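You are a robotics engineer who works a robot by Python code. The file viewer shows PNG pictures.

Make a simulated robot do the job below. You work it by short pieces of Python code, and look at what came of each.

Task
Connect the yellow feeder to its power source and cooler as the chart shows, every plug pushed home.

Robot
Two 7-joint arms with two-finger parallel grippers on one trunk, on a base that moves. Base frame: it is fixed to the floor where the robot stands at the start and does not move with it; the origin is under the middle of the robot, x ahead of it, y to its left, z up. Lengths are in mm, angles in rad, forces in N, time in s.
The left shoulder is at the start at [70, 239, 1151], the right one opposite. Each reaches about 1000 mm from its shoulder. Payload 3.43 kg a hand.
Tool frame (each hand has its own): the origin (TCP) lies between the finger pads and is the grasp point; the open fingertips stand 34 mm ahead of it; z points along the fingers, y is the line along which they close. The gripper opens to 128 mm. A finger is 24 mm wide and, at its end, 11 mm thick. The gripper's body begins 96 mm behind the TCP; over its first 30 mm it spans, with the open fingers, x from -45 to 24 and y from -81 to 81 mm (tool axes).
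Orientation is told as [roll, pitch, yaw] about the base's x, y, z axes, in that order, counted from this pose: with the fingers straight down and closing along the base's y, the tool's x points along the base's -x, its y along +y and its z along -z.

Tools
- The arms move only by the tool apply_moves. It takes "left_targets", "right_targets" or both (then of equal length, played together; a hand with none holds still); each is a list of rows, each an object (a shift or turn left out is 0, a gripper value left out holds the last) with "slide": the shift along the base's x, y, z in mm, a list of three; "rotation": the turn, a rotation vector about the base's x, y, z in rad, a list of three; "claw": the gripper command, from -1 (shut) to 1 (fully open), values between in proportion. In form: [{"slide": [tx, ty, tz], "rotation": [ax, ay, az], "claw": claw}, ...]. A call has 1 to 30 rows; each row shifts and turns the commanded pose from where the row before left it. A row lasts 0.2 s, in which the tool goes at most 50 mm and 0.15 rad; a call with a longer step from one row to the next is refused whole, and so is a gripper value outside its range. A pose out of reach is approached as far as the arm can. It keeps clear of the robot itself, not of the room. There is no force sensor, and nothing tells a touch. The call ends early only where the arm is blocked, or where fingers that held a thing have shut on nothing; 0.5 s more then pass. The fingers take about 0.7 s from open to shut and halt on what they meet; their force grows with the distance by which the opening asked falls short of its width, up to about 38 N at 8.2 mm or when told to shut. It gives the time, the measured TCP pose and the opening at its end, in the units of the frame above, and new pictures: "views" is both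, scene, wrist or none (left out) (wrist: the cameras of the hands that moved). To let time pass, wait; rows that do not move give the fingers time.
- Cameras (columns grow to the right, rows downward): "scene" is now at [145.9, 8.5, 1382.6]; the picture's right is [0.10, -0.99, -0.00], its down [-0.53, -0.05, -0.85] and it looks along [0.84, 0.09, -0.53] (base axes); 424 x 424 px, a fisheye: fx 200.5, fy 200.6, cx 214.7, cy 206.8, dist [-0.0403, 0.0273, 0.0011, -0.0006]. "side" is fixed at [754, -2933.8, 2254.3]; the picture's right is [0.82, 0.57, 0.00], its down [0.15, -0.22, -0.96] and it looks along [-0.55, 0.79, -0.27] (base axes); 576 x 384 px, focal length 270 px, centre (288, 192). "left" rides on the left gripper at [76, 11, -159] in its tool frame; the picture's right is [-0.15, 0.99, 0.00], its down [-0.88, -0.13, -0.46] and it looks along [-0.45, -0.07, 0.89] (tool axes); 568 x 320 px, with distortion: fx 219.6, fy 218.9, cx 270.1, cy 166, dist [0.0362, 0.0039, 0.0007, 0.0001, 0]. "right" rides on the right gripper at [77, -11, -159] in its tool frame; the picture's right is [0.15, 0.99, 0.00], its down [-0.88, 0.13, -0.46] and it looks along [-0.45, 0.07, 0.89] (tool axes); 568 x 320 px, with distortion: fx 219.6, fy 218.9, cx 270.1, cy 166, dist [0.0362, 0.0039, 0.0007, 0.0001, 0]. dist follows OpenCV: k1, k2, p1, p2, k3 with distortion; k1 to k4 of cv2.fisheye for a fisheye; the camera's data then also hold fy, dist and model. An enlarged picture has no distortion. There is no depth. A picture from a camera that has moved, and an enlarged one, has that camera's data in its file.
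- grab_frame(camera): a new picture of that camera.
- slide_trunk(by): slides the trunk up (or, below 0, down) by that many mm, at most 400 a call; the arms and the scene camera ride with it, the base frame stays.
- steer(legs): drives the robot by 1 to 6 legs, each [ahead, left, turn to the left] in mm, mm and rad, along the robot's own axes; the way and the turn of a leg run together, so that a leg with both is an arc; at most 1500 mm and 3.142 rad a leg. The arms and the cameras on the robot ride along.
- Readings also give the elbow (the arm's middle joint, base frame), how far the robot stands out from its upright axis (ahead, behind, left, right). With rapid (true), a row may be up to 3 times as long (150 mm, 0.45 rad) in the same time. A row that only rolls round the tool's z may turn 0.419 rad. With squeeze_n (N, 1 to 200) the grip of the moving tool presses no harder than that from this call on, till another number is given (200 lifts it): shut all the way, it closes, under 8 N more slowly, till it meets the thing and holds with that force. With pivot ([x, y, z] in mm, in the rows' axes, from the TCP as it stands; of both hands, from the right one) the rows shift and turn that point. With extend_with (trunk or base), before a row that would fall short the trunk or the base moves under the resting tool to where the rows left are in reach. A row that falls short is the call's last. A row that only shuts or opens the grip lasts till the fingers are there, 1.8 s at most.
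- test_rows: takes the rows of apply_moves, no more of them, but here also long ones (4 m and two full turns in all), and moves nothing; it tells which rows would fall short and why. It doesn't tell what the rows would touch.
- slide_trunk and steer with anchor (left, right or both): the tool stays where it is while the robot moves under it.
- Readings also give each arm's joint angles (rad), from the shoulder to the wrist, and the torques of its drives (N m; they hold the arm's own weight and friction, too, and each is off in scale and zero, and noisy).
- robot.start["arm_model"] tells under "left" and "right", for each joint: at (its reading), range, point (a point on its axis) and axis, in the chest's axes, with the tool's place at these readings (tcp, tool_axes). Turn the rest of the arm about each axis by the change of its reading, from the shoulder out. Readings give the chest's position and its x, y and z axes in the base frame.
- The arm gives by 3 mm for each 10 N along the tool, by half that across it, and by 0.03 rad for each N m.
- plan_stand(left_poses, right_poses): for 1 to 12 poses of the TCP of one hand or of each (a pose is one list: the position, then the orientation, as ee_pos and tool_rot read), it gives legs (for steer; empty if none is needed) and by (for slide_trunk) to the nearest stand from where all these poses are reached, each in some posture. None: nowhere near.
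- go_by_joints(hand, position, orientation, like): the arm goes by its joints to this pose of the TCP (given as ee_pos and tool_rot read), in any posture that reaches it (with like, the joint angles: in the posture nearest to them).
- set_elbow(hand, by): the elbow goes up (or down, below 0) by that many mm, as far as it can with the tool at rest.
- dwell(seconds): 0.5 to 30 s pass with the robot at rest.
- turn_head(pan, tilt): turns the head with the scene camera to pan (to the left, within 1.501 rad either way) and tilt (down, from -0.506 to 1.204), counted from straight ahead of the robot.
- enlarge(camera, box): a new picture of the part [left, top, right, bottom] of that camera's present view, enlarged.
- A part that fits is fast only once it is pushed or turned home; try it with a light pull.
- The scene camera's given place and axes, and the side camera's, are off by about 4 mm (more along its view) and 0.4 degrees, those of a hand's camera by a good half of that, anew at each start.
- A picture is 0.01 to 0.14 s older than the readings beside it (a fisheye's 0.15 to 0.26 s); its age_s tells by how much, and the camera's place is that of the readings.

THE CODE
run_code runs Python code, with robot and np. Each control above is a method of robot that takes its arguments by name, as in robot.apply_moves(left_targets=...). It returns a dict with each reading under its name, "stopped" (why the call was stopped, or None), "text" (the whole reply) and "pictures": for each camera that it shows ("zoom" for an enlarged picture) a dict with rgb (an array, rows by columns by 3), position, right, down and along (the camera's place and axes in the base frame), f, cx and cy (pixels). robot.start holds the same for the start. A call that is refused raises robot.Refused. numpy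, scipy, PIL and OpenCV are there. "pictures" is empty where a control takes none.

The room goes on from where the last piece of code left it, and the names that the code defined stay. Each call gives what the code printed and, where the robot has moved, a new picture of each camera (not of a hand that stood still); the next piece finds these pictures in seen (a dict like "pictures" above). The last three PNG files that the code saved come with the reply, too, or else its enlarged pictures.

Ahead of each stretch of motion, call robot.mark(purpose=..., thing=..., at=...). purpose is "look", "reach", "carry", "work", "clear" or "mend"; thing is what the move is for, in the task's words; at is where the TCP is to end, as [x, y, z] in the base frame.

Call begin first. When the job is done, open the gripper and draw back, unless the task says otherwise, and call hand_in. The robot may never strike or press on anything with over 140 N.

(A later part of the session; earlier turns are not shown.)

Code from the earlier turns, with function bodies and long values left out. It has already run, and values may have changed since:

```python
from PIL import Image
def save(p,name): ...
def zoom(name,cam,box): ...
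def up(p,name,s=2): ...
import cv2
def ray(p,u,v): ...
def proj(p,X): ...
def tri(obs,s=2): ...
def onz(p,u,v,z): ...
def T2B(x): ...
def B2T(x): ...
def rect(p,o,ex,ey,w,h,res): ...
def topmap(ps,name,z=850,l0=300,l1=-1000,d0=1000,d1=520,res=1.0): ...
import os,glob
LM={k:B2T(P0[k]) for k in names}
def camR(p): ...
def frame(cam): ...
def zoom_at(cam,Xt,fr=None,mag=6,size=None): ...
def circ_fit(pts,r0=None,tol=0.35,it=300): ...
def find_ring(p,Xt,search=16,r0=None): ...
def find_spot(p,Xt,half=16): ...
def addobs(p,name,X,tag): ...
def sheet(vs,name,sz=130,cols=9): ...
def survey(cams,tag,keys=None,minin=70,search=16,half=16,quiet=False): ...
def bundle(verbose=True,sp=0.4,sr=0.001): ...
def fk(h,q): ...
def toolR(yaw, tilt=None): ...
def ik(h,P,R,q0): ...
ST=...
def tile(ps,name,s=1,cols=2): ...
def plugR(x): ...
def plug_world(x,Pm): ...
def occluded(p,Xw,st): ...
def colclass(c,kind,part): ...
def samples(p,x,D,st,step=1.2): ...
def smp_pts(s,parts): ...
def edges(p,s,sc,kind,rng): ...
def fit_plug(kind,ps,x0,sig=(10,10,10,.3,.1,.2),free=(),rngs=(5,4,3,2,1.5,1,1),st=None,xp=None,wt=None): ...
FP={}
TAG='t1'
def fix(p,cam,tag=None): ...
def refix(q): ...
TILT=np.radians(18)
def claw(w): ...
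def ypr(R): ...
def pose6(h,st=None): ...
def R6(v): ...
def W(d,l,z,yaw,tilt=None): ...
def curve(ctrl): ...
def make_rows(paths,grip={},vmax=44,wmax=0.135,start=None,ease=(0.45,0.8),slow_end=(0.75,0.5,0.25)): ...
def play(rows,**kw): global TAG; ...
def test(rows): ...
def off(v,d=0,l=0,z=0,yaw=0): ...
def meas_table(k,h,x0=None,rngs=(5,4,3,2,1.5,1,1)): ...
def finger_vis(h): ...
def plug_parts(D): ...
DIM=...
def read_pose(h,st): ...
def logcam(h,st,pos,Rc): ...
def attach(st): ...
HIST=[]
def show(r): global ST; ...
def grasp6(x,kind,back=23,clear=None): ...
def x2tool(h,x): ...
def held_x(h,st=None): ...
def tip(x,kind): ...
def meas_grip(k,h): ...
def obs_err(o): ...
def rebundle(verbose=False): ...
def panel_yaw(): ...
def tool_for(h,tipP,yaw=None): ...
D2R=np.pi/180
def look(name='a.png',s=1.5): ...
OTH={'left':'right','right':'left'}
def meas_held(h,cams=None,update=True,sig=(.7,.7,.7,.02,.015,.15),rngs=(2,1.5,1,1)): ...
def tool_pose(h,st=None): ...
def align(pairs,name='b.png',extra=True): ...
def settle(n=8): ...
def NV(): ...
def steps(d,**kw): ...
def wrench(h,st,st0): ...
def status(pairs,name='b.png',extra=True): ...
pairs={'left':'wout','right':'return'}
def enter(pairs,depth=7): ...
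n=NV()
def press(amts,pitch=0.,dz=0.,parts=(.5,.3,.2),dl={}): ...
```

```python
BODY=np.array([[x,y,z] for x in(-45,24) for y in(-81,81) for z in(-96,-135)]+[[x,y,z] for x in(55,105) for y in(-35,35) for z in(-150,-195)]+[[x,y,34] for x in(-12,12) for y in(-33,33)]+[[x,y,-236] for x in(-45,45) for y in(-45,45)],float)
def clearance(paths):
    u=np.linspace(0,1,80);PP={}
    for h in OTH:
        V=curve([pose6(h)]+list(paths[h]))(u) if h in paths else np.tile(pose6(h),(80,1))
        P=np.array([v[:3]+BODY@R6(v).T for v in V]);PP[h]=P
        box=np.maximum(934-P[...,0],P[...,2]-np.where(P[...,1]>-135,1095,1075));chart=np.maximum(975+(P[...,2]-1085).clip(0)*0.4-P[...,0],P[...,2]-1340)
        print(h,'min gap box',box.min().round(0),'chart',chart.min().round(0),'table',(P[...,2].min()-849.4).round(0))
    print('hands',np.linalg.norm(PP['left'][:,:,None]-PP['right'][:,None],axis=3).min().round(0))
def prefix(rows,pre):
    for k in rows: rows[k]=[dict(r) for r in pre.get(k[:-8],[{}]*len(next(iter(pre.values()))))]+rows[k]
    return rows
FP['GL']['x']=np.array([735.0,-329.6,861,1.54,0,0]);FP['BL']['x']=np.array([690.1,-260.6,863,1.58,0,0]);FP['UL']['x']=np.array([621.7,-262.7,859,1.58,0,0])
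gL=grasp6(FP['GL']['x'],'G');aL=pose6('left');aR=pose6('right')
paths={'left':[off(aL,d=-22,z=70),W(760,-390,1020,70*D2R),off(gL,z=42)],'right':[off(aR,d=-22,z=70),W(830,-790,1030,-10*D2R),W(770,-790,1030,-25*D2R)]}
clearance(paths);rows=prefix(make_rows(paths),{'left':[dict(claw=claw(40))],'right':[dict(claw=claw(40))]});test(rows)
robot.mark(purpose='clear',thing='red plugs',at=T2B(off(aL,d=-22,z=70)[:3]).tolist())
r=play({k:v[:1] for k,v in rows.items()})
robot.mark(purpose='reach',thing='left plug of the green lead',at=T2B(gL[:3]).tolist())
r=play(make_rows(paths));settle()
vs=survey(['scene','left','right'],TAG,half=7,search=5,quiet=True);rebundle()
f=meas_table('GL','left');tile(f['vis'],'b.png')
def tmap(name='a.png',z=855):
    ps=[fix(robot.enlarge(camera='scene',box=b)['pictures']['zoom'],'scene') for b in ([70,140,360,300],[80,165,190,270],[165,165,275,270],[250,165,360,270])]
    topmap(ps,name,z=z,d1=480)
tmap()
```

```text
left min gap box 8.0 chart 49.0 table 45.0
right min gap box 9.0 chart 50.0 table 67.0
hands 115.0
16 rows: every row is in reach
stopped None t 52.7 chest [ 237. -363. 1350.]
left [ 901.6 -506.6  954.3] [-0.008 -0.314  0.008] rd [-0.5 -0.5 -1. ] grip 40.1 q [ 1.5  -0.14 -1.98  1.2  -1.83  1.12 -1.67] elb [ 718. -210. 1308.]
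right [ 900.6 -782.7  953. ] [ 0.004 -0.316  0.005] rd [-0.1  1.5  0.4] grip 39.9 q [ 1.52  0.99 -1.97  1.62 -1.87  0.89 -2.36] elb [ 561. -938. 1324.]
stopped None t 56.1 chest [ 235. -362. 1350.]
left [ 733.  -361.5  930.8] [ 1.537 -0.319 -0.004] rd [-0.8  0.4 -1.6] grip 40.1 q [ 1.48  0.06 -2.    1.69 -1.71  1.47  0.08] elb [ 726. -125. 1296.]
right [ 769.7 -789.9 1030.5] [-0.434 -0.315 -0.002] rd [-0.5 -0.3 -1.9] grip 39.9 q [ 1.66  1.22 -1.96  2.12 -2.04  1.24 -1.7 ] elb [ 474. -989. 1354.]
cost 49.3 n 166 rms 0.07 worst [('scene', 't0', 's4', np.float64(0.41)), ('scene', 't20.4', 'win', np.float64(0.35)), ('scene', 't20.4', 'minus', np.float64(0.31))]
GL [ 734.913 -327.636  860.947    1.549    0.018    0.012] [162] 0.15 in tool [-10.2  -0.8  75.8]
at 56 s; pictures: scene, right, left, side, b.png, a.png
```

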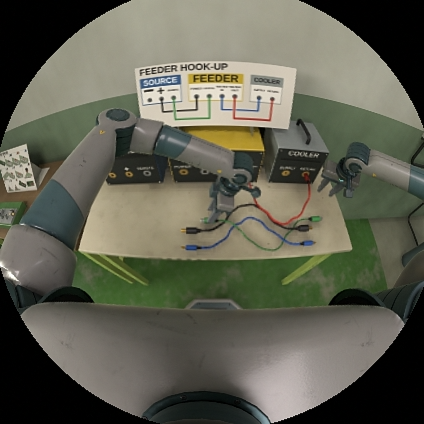

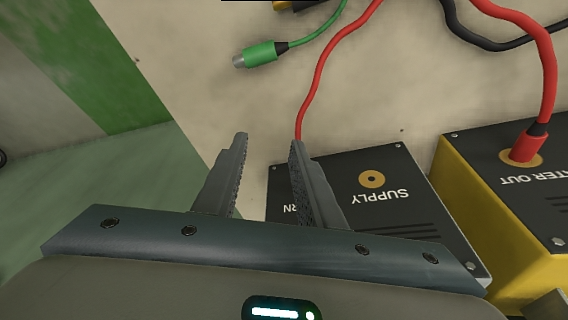

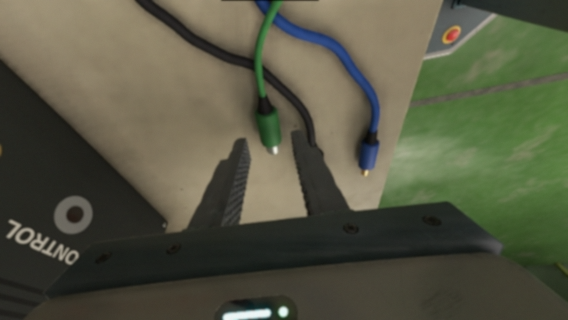

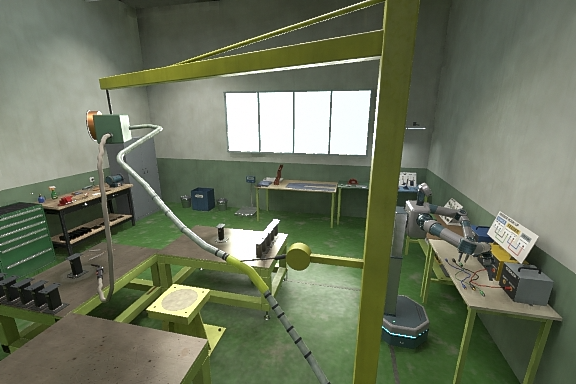

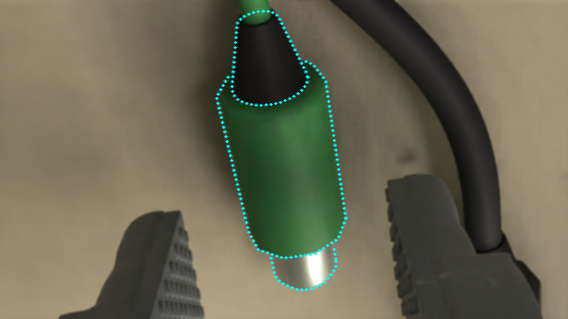

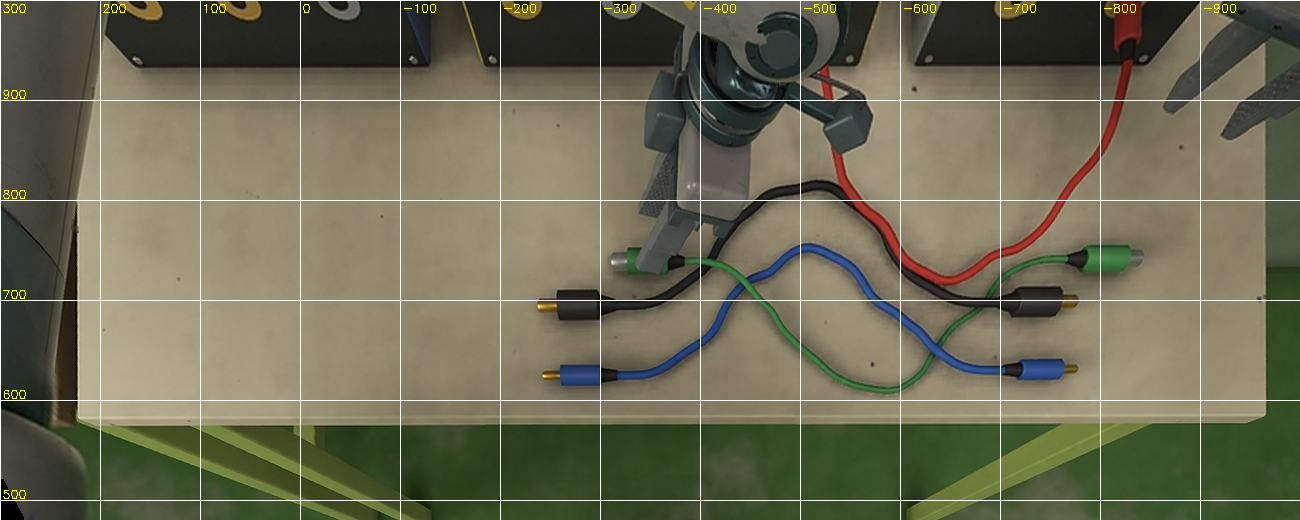

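```python
def go_grip(gs,w=None):
    rows=make_rows({h:[off(g,z=15),g] for h,g in gs.items()},vmax=22,grip=w or {})
    for k in rows: rows[k]+=[dict(),dict(claw=-1)]
    r=play(rows);settle();return r
gL=grasp6(FP['GL']['x'],'G')
r=go_grip({'left':gL},{'left':36})
if r['stopped'] is None and 19<r['left_grip_width']<25:
    hop=grasp6(np.array([628,-411,861,97*D2R]),'G')
    robot.mark(purpose='carry',thing='left plug of the green lead, over the black and blue leads to free them',at=T2B(hop[:3]).tolist())
    r=play(make_rows({'left':[off(gL,z=38),off(hop,z=38),off(hop,z=0.5)]},vmax=26));settle()
tmap();look('b.png')
```

```text
stopped None t 58.0 chest [ 235. -362. 1350.]
left [ 733.3 -359.2  889.3] [ 1.556 -0.315  0.002] rd [ 2.9  0.4 -2.3] grip 21.5 q [ 1.41  0.05 -2.03  1.62 -1.76  1.43  0.06] elb [ 721. -128. 1266.]
right [ 770.5 -791.3 1029.8] [-0.435 -0.312 -0.002] rd [0.9 1.1 0.7] grip 39.9 q [ 1.66  1.22 -1.95  2.12 -2.03  1.24 -1.7 ] elb [ 473. -990. 1351.]
stopped None t 60.5 chest [ 233. -361. 1352.]
left [ 634.  -442.1  896.3] [ 1.695 -0.323 -0.013] rd [-0.4  1.4 -1.1] grip 21.5 q [ 1.36 -0.14 -2.    1.66 -1.7   1.5   0.43] elb [ 709. -212. 1250.]
right [ 769.7 -789.8 1030.2] [-0.435 -0.312 -0.003] rd [1.2 0.  0. ] grip 39.9 q [ 1.65  1.22 -1.96  2.11 -2.04  1.24 -1.7 ] elb [ 476. -992. 1354.]
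at 60 s; pictures: scene, left, side, a.png, b.png
```

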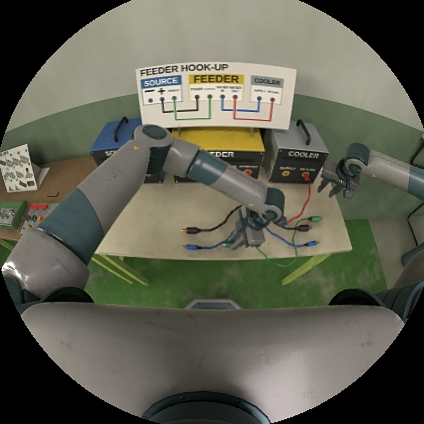

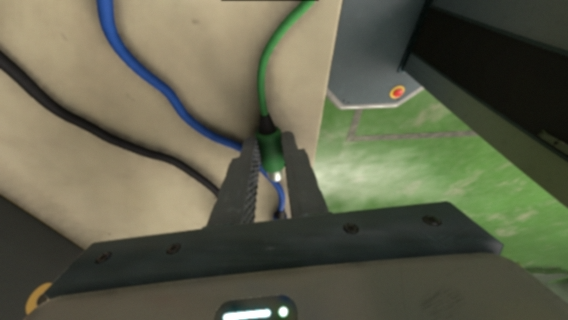

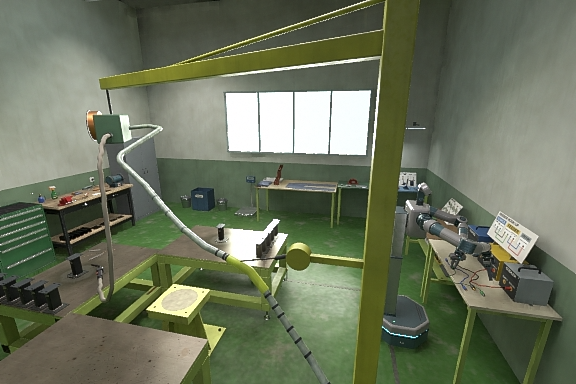

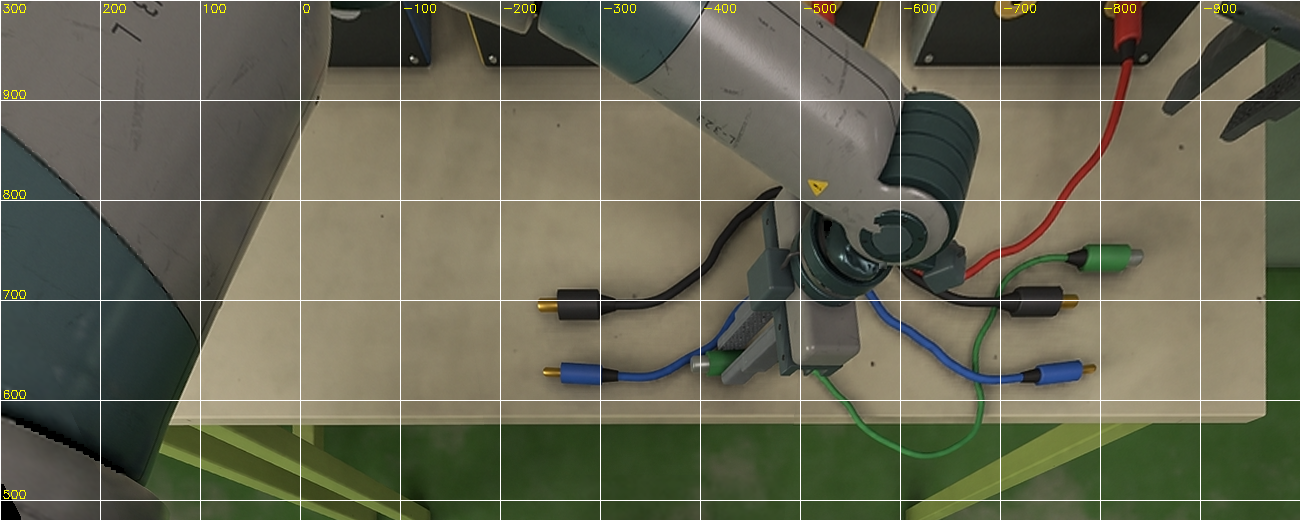

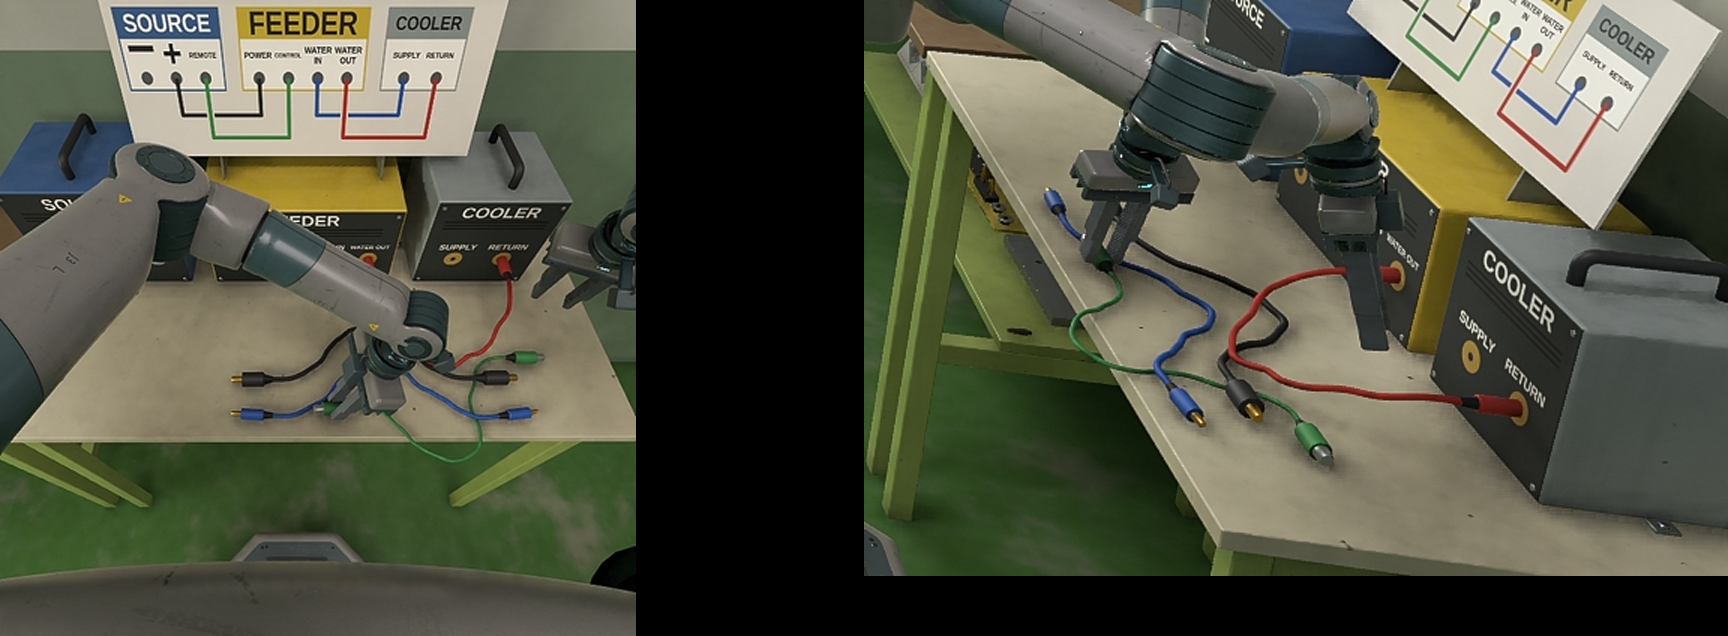

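```python
print(wrench('left',ST,HIST[-2]))
p=zoom_at('left',[640,-430,856],size=130);q=zoom_at('scene',[640,-430,856])
tile([p,q],'b.png',s=1.4)
topmap([q],'a.png',z=854,l0=-300,l1=-600,d0=760,d1=560,res=0.4)
fr=zoom_at('left',[670,-470,856],size=230)
topmap([fr],'c.png',z=854,l0=-300,l1=-600,d0=760,d1=560,res=0.4);
```

```text
[ -4.6 -11.9 -30.1]
at 60 s; pictures: b.png, a.png, c.png
```

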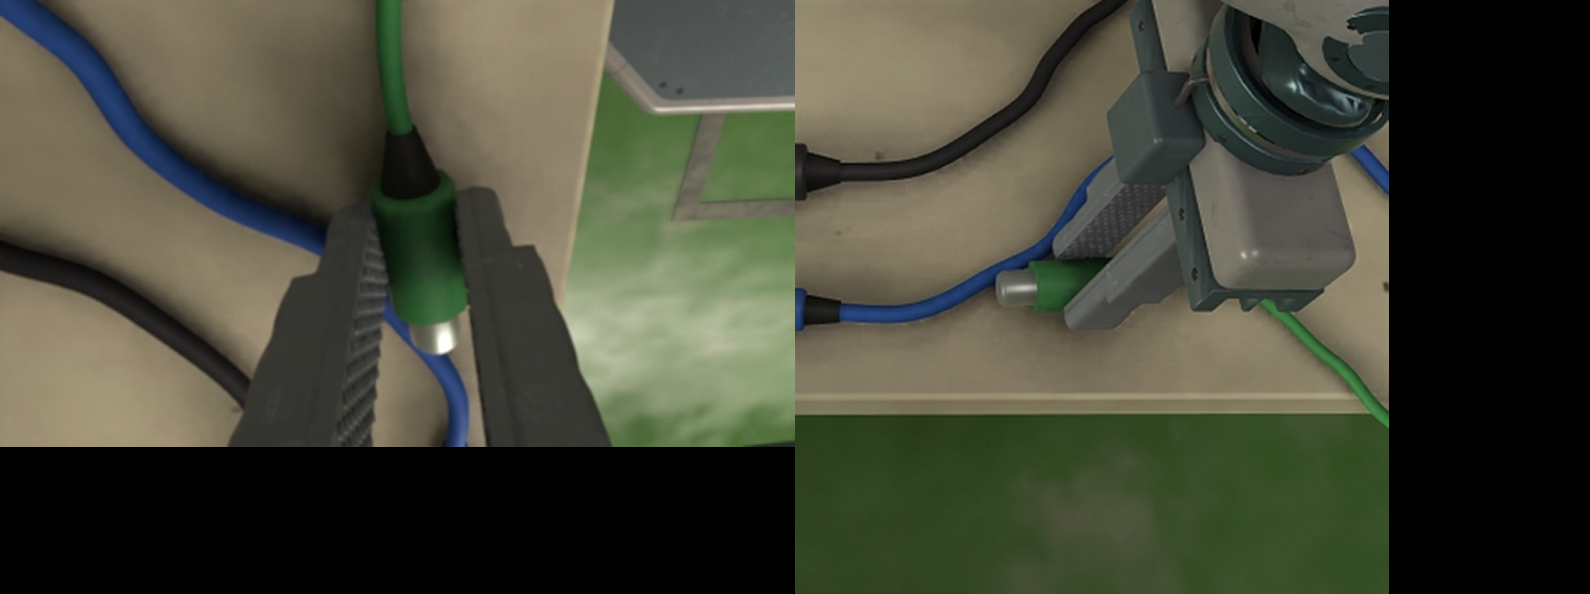

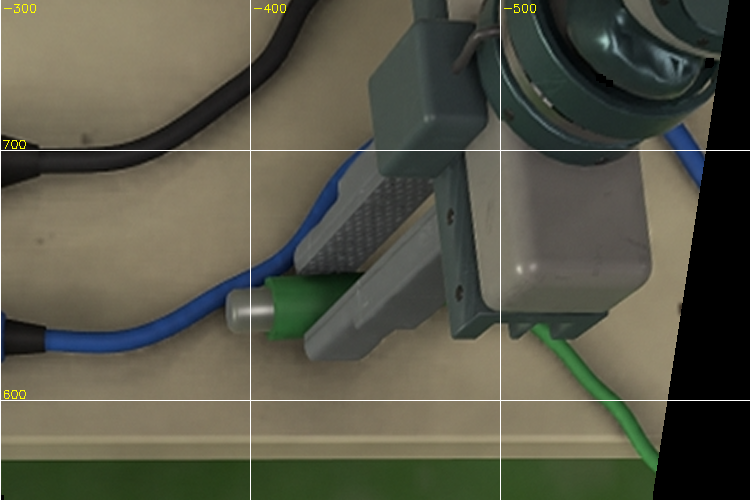

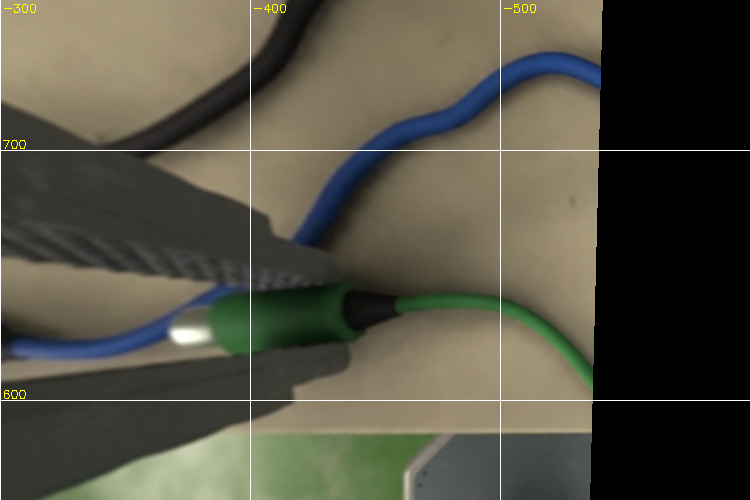

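```python
c0=off(hop,z=0.5);hop2=off(hop,d=-8,l=-16,z=0.3)
robot.mark(purpose='mend',thing='left plug of the green lead, off the blue cable',at=T2B(hop2[:3]).tolist())
r=play(make_rows({'left':[off(c0,z=17),off(hop2,z=17),hop2]},start={'left':c0},vmax=11));settle()
print(hop2,wrench('left',ST,HIST[-2]))
tmap()
```

```text
stopped None t 62.2 chest [ 233. -361. 1352.]
left [ 624.8 -457.1  894.2] [ 1.693 -0.311 -0.004] rd [-0.1 -0.1  0.8] grip 21.4 q [ 1.35 -0.17 -2.    1.64 -1.7   1.49  0.43] elb [ 705. -223. 1245.]
right [ 769.4 -789.3 1031.1] [-0.433 -0.313 -0.004] rd [-0.  -0.4 -0.9] grip 39.9 q [ 1.65  1.22 -1.96  2.11 -2.04  1.24 -1.7 ] elb [ 476. -990. 1354.]
[ 623.879 -458.59   888.469    1.693   -0.314    0.   ] [2.  4.9 2.3]
at 62 s; pictures: scene, left, side, a.png
```

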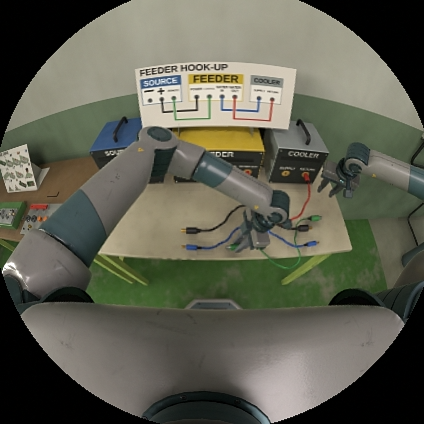

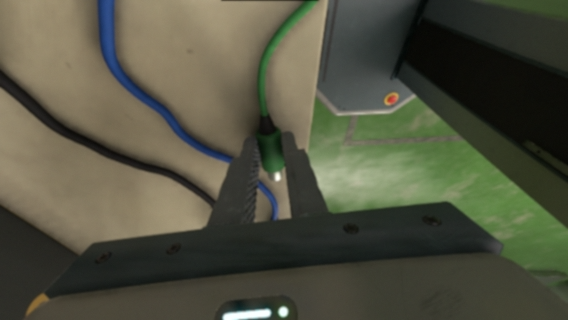

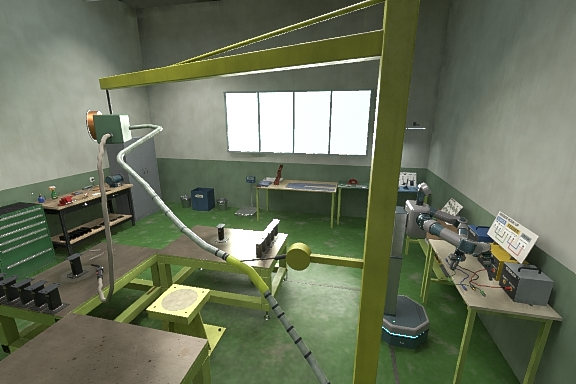

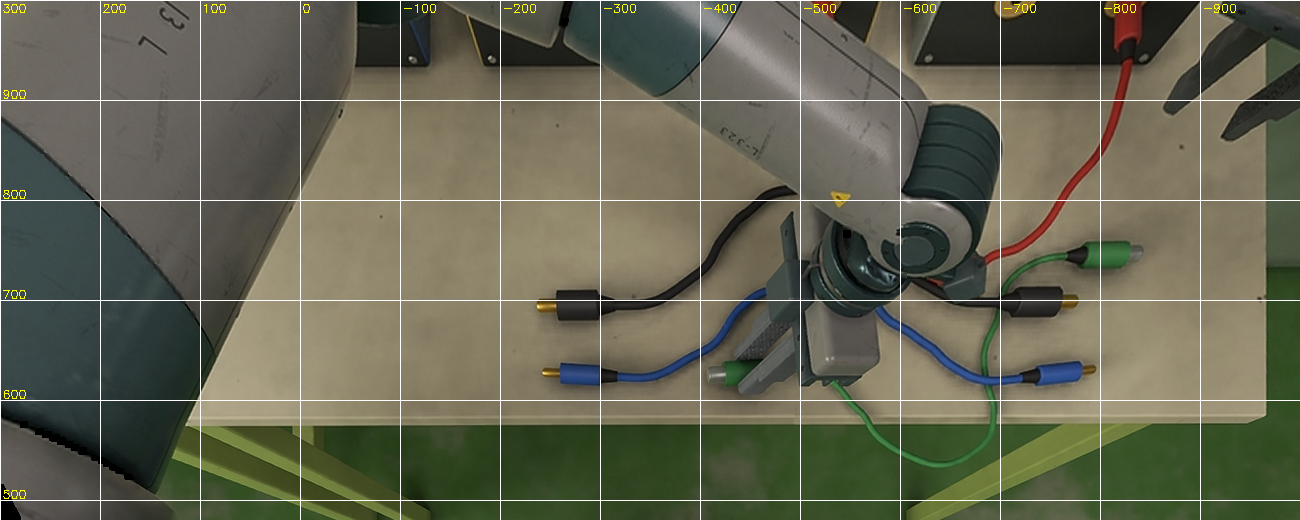

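```python
def grav_reg(h,q):
    def z(q):
        p,R,pts=fk(h,q);return np.array([pts[3][2],pts[5][2],(p-150*R[:,2])[2],(p-150*R[:,2]+50*R[:,0])[2],pts[2][2],pts[4][2]])
    return np.array([(z(q+1e-4*e)-z(q))/1e-4/1000*9.81 for e in np.eye(7)])
def grav_fit(h,sts):
    A=np.concatenate([np.c_[grav_reg(h,np.array(s[h+'_joint angles'])),np.eye(7)] for s in sts]);b=np.concatenate([s[h+'_joint torques'] for s in sts])
    x=np.linalg.solve(A.T@A+np.diag([1e-3]*6+[.5]*7),A.T@b);return x
def force(h,s,x):
    q=np.array(s[h+'_joint angles']);res=np.array(s[h+'_joint torques'])-np.c_[grav_reg(h,q),np.eye(7)]@x
    p=fk(h,q)[0];J=np.array([(fk(h,q+1e-4*e)[0]-p)/1e-4/1000 for e in np.eye(7)])
    return np.linalg.lstsq(J,res,rcond=None)[0].round(1),res.round(1)
free=[robot.start]+[s for s in HIST if s['t'] in (20.4,40.3,52.7,56.1)]
GX={h:grav_fit(h,free) for h in OTH};print(GX)
for s in HIST: print(s['t'],pose6('left',s)[2].round(1),*force('left',s,GX['left']),force('right',s,GX['right'])[0])
vs=survey(['scene','left'],TAG,half=7,search=5,quiet=True);rebundle()
P,R=tool_pose('left');x0=np.r_[P+R@[-21,0,35],1.693,0,0]
ps=[zoom_at(c,x0[:3]+[0,-15,0],size=66) for c in ('left','scene')]
f=fit_plug('G',ps,x0,sig=(4,4,4,.05,.1,.2));print(f['x'],x2tool('left',f['x'])[0]);tile(f['vis']+[zoom_at('side',x0[:3])],'b.png',cols=3)
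```

```text
{'left': array([ 4.594, -0.014,  1.995,  0.31 , -6.332,  0.737, -0.165,  2.354,  1.098, -0.022, -0.109,  0.129, -0.031]), 'right': array([-4.247,  0.962,  0.496, -0.146, 15.827,  4.298, -0.386, -2.091, -0.028, -2.469, -0.082, -0.17 ,  0.258])}
14.9 888.6 [-1.1  0.3  0.8] [-0.4  0.9  0.4  0.2  0.1 -0.1  0.1] [-0.3  1.5 -2.3]
20.4 1113.8 [-0.1  0.2  0.3] [ 0.1  0.1  0.1 -0.1  0.1  0.1 -0. ] [ 2.4  0.4 -1. ]
40.3 953.0 [-0.3  0.9  0.3] [-0.1  0.7  0.1  0.1 -0.   0.1 -0.1] [ 2.3  0.2 -2.1]
48.4 953.8 [ 3.4 -1.9 -0.1] [ 1.1  0.1  0.8 -1.3 -0.6 -0.2 -0.1] [ 3.9 -1.2  1. ]
49.6 954.2 [14.6 -4.2 -0.6] [ 5.3  3.   1.  -5.3 -2.9 -1.2 -0.2] [16.5 -2.1 -1.6]
50.5 953.7 [22.2 -4.9 -2.1] [ 7.5  5.7  0.6 -7.7 -4.5 -2.  -0.2] [24.5 -2.1 -3.2]
51.6 953.2 [-4.7  1.5  2.3] [-0.4 -0.9  0.1  1.7  0.6  0.2 -0.1] [-2.6 -0.6  0.4]
52.7 954.3 [-0.3  0.5  0.5] [ 0.2  0.2 -0.1  0.   0.1  0.   0. ] [-0.6 -0.2  0.6]
56.1 929.7 [ 0.4  0.4 -0.4] [-0.1  0.5 -0.1 -0.1 -0.1 -0.2  0. ] [ 0.   0.1 -0.5]
58.0 889.3 [ 0.4 -0.9  0.5] [ 0.5 -0.6  0.3 -0.3  0.1 -0.   0. ] [ 0.5  0.4 -1.4]
60.5 896.3 [ -1.5 -11.1 -26.1] [-9.3 -3.6 -2.8 -1.5 -0.9 -4.2 -0. ] [-0.2 -0.6  1. ]
62.2 894.2 [  0.5  -6.1 -23.4] [-7.3 -0.9 -4.2 -1.8 -1.1 -2.8 -0. ] [ 1.7  0.8 -2.5]
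cost 51.2 n 172 rms 0.07 worst [('scene', 't0', 's4', np.float64(0.44)), ('scene', 't20.4', 'win', np.float64(0.34)), ('scene', 't20.4', 'minus', np.float64(0.31))]
[ 621.694 -423.843  864.693    1.686   -0.101    0.186] [-22.749  -0.839  38.335]
at 62 s; pictures: b.png
```

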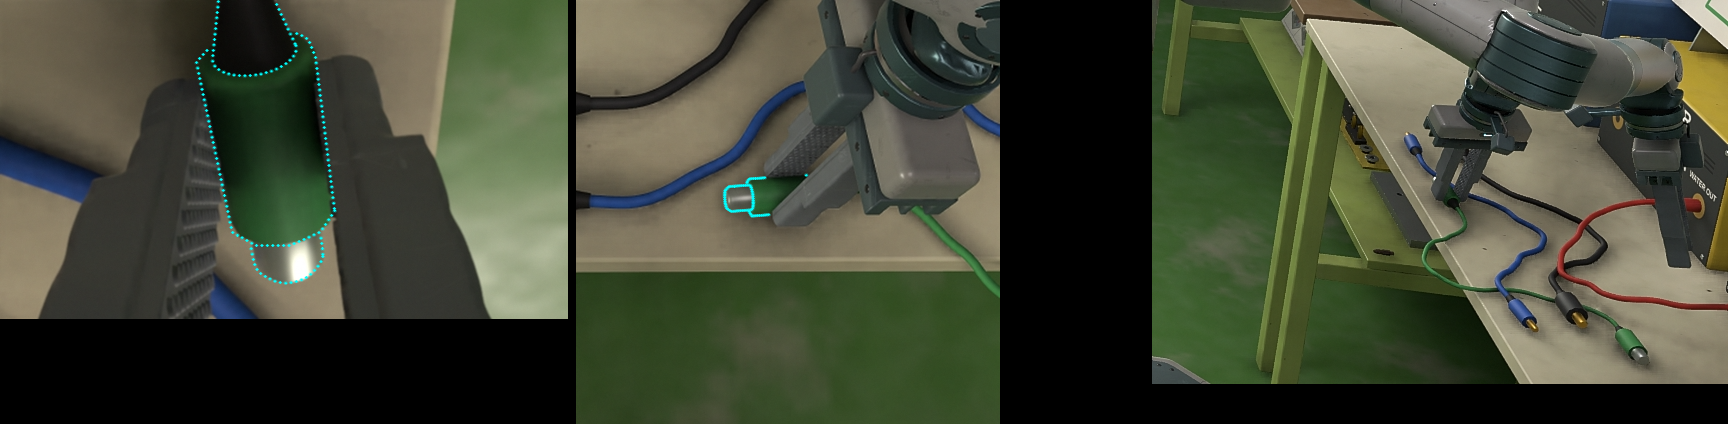

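```python
fl=sorted(glob.glob('*'),key=os.path.getmtime);print(len(fl));print(fl[-90:])
print([k for k in HIST[-3].keys()], HIST[-3]['pictures'].keys())
```

```text
6
['now.json', 'printed.txt', 'c.png', 'a.png', 'pics', 'b.png']
['stopped', 'text', 't', 'left_ee_pos', 'left_tool_rot', 'left_grip_width', 'left_joint angles', 'left_joint torques', 'left_elbow', 'right_ee_pos', 'right_tool_rot', 'right_grip_width', 'right_joint angles', 'right_joint torques', 'right_elbow', "left joints allow a turn about the tool's z of", 'trunk travel left (down, up)', 'robot x, y, heading', 'stands out', 'chest position', 'chest axes', 'head pan, tilt', 'pictures', 'left_cam', 'right_cam'] dict_keys([])
at 62 s; pictures: none, as the robot has not moved
```

```python
fl=sorted(glob.glob('pics/*left*.png'),key=os.path.getmtime);print(fl[-26:])
ims=[]
for f_ in fl[-26:]:
    im=np.array(Image.open(f_).convert('RGB'))[100:200,230:310];ims.append((os.path.basename(f_)[:4],cv2.resize(im,None,fx=2,fy=2,interpolation=cv2.INTER_CUBIC)))
for t,im in ims: cv2.putText(im,t,(2,12),0,0.45,(255,255,0),1)
tile([i for _,i in ims],'a.png',cols=9)
```

```text
['pics/554_left.png', 'pics/228_left.png', 'pics/459_left.png', 'pics/609_left.png', 'pics/431_left.png', 'pics/499_left.png', 'pics/495_left.png', 'pics/421_left.png', 'pics/471_left.png', 'pics/409_left.png', 'pics/429_left.png', 'pics/224_left.png', 'pics/491_left.png', 'pics/299_left.png', 'pics/270_left.png', 'pics/214_left.png', 'pics/645_left.png', 'pics/226_left.png', 'pics/526_left.png', 'pics/523_left.png', 'pics/275_left.png', 'pics/570_left.png', 'pics/529_left.png', 'pics/591_left.png', 'pics/397_left.png', 'pics/501_left.png']
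at 62 s; pictures: a.png
```

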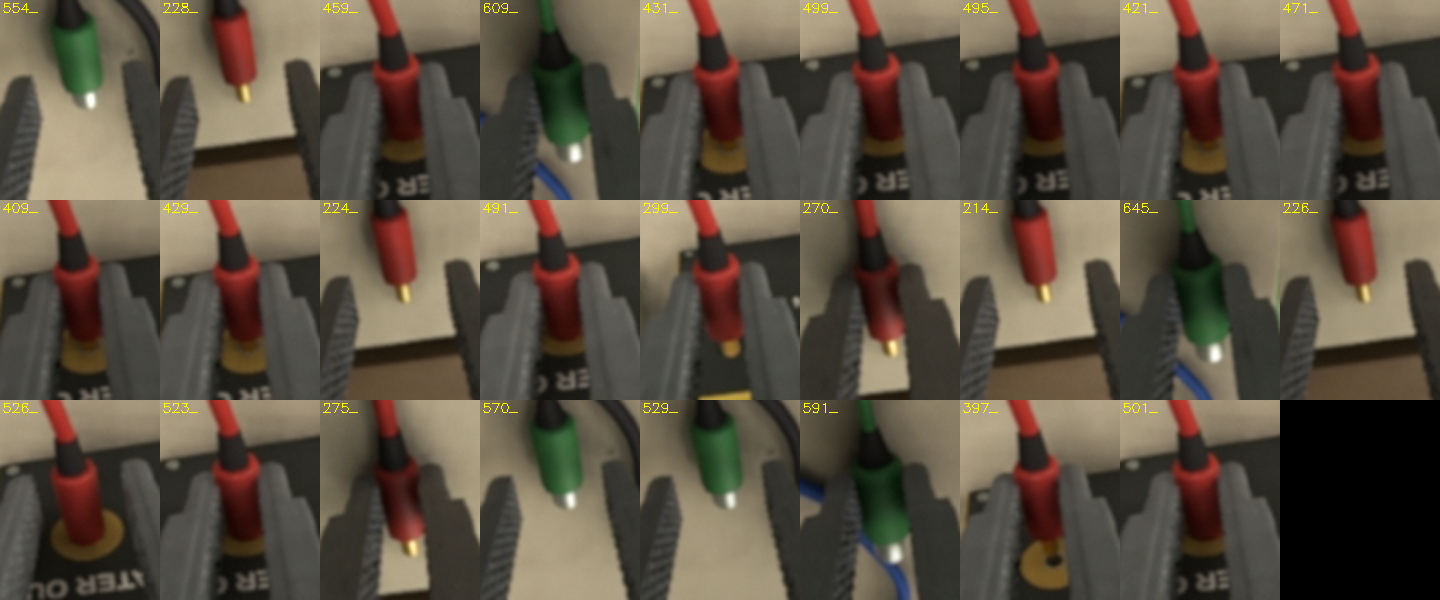

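```python
fl=sorted(glob.glob('pics/*left*.png'),key=lambda s:int(os.path.basename(s).split('_')[0]));fl=[f_ for f_ in fl if 570<int(os.path.basename(f_).split('_')[0])<615];print(fl)
ims=[]
for f_ in fl:
    im=cv2.resize(np.clip(np.array(Image.open(f_).convert('RGB'))[105:190,240:300]*1.7,0,255).astype(np.uint8),None,fx=4,fy=4,interpolation=cv2.INTER_CUBIC);cv2.putText(im,os.path.basename(f_)[:3],(2,12),0,0.45,(255,255,0),1);ims.append(im)
tile(ims[:12],'a.png',cols=6)
```

```text
['pics/576_left.png', 'pics/578_left.png', 'pics/580_left.png', 'pics/582_left.png', 'pics/584_left.png', 'pics/587_left.png', 'pics/589_left.png', 'pics/591_left.png', 'pics/593_left.png', 'pics/601_left.png', 'pics/602_left.png', 'pics/606_left.png', 'pics/609_left.png', 'pics/611_left.png', 'pics/613_left.png']
at 62 s; pictures: a.png
```

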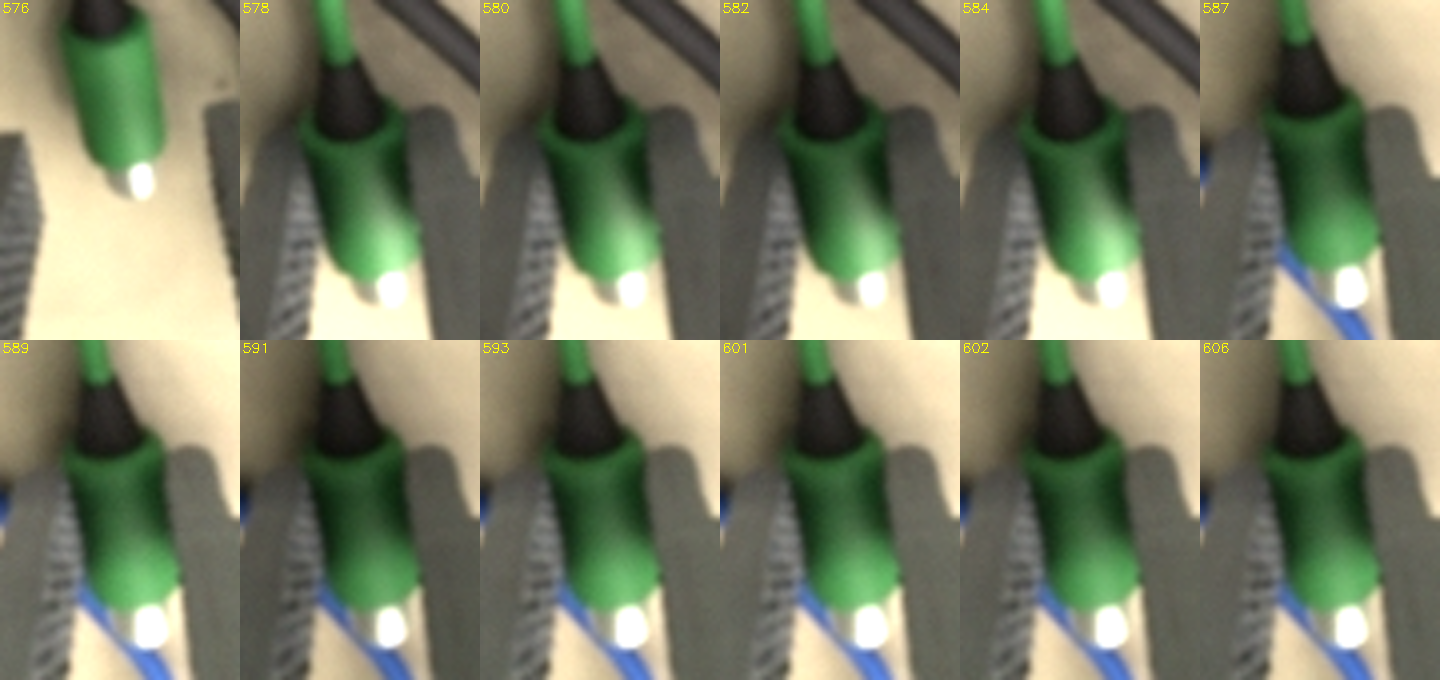

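```python
robot.mark(purpose='clear',thing='left plug of the green lead',at=T2B(off(hop2,z=60)[:3]).tolist())
r=play({'left_targets':[dict(slide=[0,0,5.5],claw=claw(40)),dict(),dict()]});settle()
f=meas_table('GL','left',x0=[621.7,-423.8,861,1.686,0,0]);tile(f['vis'],'b.png');tmap()
```

```text
stopped None t 63.3 chest [ 236. -363. 1351.]
left [ 625.5 -459.7  892.6] [ 1.69  -0.315 -0.003] rd [ 0.6  1.1 -1.5] grip 39.8 q [ 1.35 -0.18 -2.    1.64 -1.7   1.49  0.44] elb [ 707. -224. 1246.]
right [ 770.9 -791.7 1030.9] [-0.435 -0.313 -0.002] rd [-1.  2. -1.] grip 39.9 q [ 1.65  1.22 -1.96  2.12 -2.03  1.24 -1.7 ] elb [ 476. -988. 1357.]
GL [ 627.57  -423.838  861.114    1.602   -0.002    0.142] [42] 0.23 in tool [-23.9  -6.2  40.9]
at 63 s; pictures: scene, left, side, b.png, a.png
```

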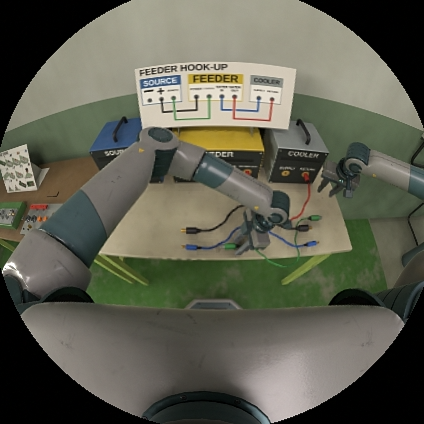

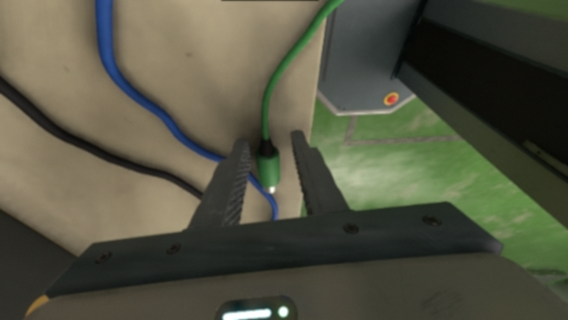

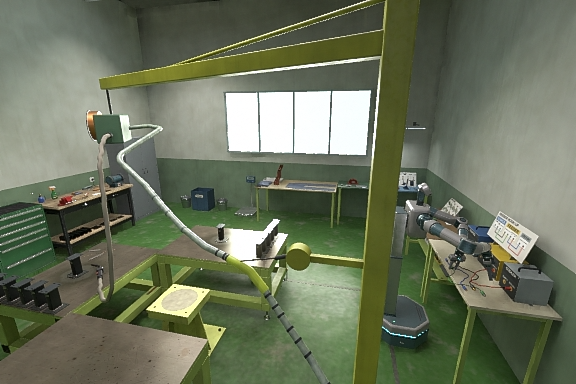

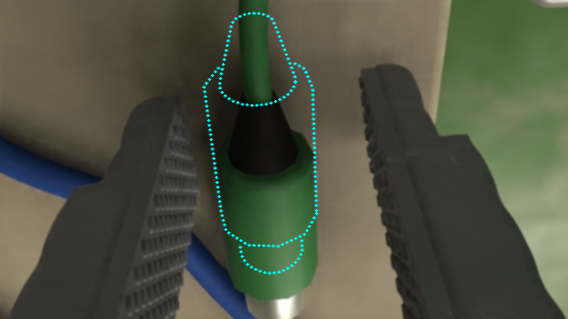

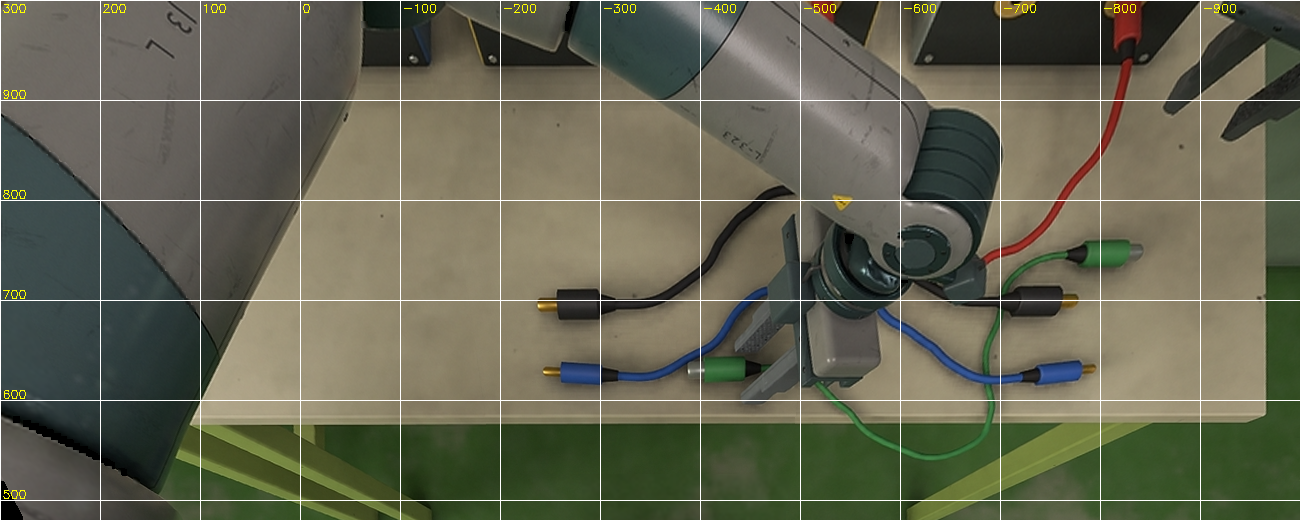

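```python
def grasp6(x,kind,back=23,clear=None):
    zt=LM['s1'][2];clear=clear or {'R':1.3,'U':1.3,'G':1.3,'B':1.8}[kind]
    z=zt+clear+34*np.cos(TILT)+12*np.sin(TILT);a=np.array([np.cos(x[3]),np.sin(x[3])])
    xy=x[:2]-a*(back+(z-x[2])*np.tan(TILT))
    return W(xy[0],xy[1],z,x[3])
def meas_scene(k,x0,cam='scene'):
    x0=np.array(x0,float);x0[2]=LM['s1'][2]+DIM[k[0]]['A']/2;x0[4:]=0
    p=zoom_at(cam,x0[:3]+plugR(x0)@[-18,0,0],size=90);best=None
    for ds in (0,-6,6):
        x1=x0.copy();x1[:3]+=plugR(x0)@[ds,0,0]
        f=fit_plug(k[0],[p],x1,sig=(10,10,.1,.3,.01,.05),rngs=(7,5,4,3,2,1.5))
        if best is None or f['n'][0]>best['n'][0]: best=f
    f=best;FP[k]=f;print(k,f['x'].round(3),f['n'],round(f['rms'],2));return f
meas_scene('BR',FP['BR']['x']);meas_scene('BL',FP['BL']['x'])
gL=grasp6(FP['BL']['x'],'B');gR=grasp6(FP['BR']['x'],'B');aL=pose6('left');aR=pose6('right')
paths={'left':[off(aL,z=60),off(gL,z=70,l=-15),off(gL,z=58),off(gL,z=44)],'right':[W(750,-795,1025,-40*D2R),W(710,-770,1010,-75*D2R),off(gR,z=85),off(gR,z=52)]}
clearance(paths);rows=make_rows(paths,vmax=38);test(rows)
robot.mark(purpose='reach',thing='both plugs of the black lead',at=T2B(gR[:3]).tolist())
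r=play(rows);settle()
vs=survey(['scene','left','right'],TAG,half=7,search=5,quiet=True);rebundle()
f1=meas_table('BL','left');f2=meas_table('BR','right');tile(f1['vis']+f2['vis'],'b.png');look('a.png')
```

```text
BR [ 695.135 -750.784  863.023   -1.559   -0.       0.051] [157] 0.21
BL [ 691.488 -259.913  863.023    1.577    0.001   -0.066] [181] 0.19
left min gap box 161.0 chart 202.0 table 7.0
right min gap box 117.0 chart 170.0 table 54.0
hands 87.0
12 rows: every row is in reach
stopped None t 66.2 chest [ 235. -361. 1349.]
left [ 692.  -288.7  932.3] [ 1.573 -0.309  0.003] rd [-0.4 -0.9 -0.9] grip 39.8 q [ 1.49  0.22 -2.03  1.93 -1.77  1.46  0.2 ] elb [ 720.  -55. 1304.]
right [ 693.6 -717.4  938.9] [-1.558 -0.311 -0.005] rd [ 0.2 -0.2 -1.3] grip 39.9 q [ 1.42  0.96 -1.95  2.14 -2.03  1.5  -0.3 ] elb [ 568. -929. 1297.]
cost 55.1 n 184 rms 0.07 worst [('scene', 't0', 's4', np.float64(0.43)), ('scene', 't20.4', 'win', np.float64(0.35)), ('scene', 't62.2', 's4', np.float64(0.33))]
BL [ 690.162 -259.328  862.973    1.578   -0.004    0.037] [157] 0.16 in tool [-7.1  1.5 74.9]
BR [ 694.122 -750.561  863.025   -1.564   -0.006   -0.034] [167] 0.16 in tool [-7.5  0.6 82.8]
at 66 s; pictures: scene, right, left, side, b.png, a.png
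```

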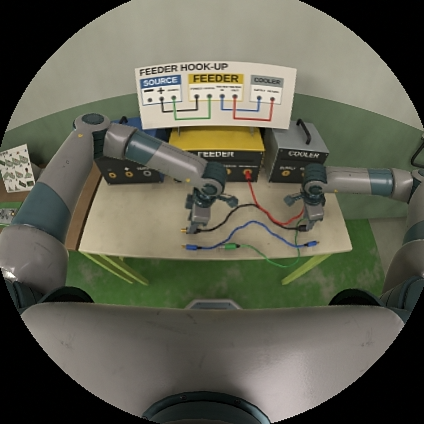

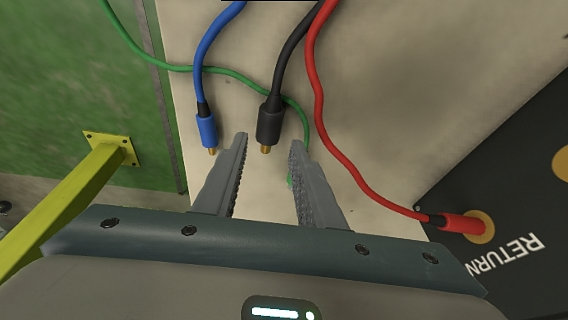

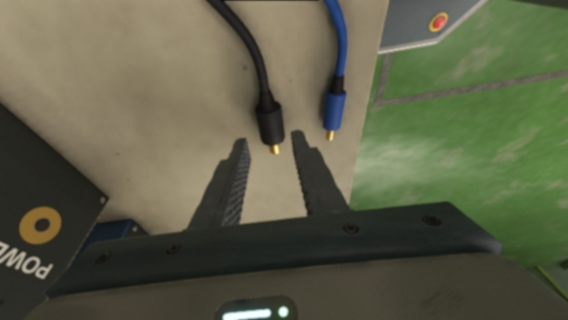

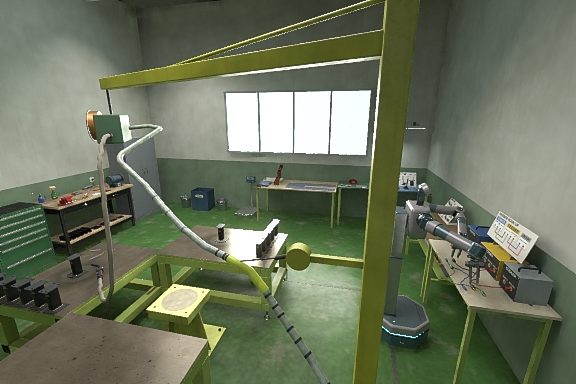

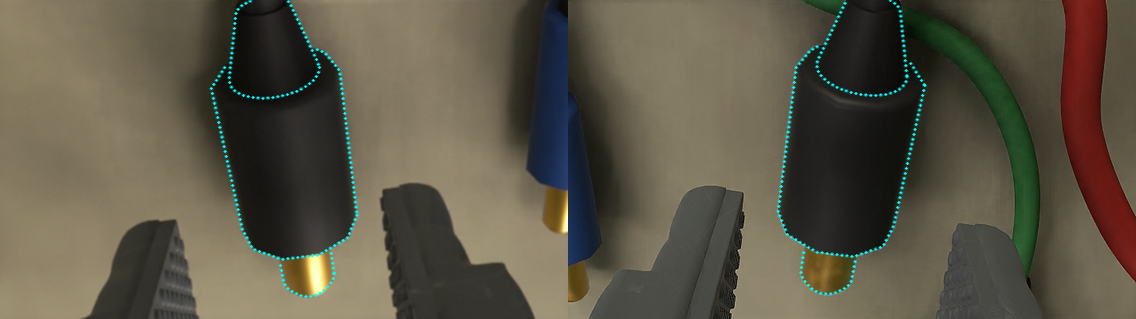

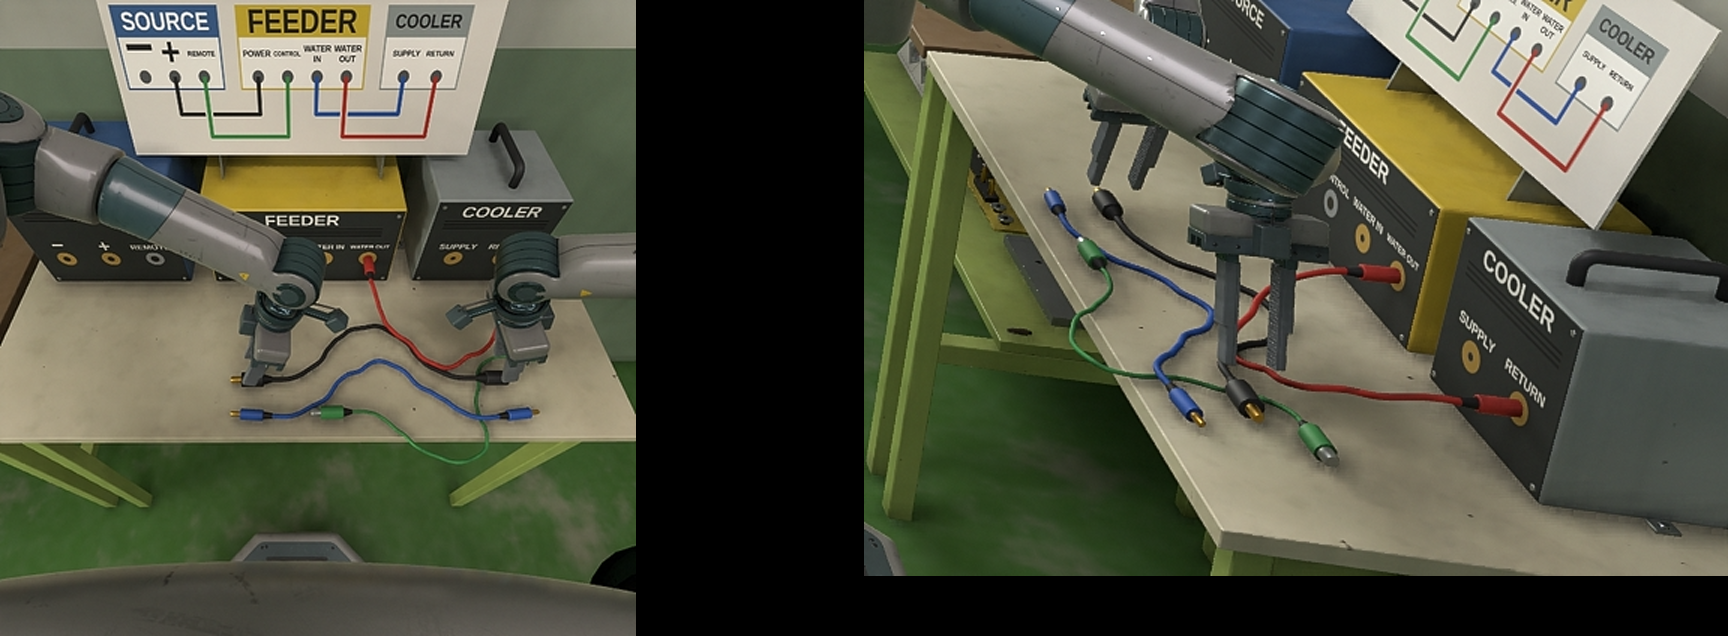

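```python
p=zoom_at('right',[710,-725,855],size=120)
im=topmap([p],'c.png',z=853.5,l0=-670,l1=-800,d0=770,d1=660,res=0.2)
for w,back,col in ((36,23,(0,255,255)),(35,20,(255,0,255))):
    g=grasp6(FP['BR']['x'],'B',back=back);R=R6(g)
    for s in (1,-1):
        Q=g[:3]+np.array([[12,s*w/2,34],[12,s*(w/2+11),34],[-12,s*(w/2+11),34],[-12,s*w/2,34]])@R.T
        cv2.polylines(im,[np.c_[(-670-Q[:,1])/.2,(770-Q[:,0])/.2].astype(np.int32)],True,col,1)
Image.fromarray(im).save('c.png')
```

```text
at 66 s; pictures: c.png
```

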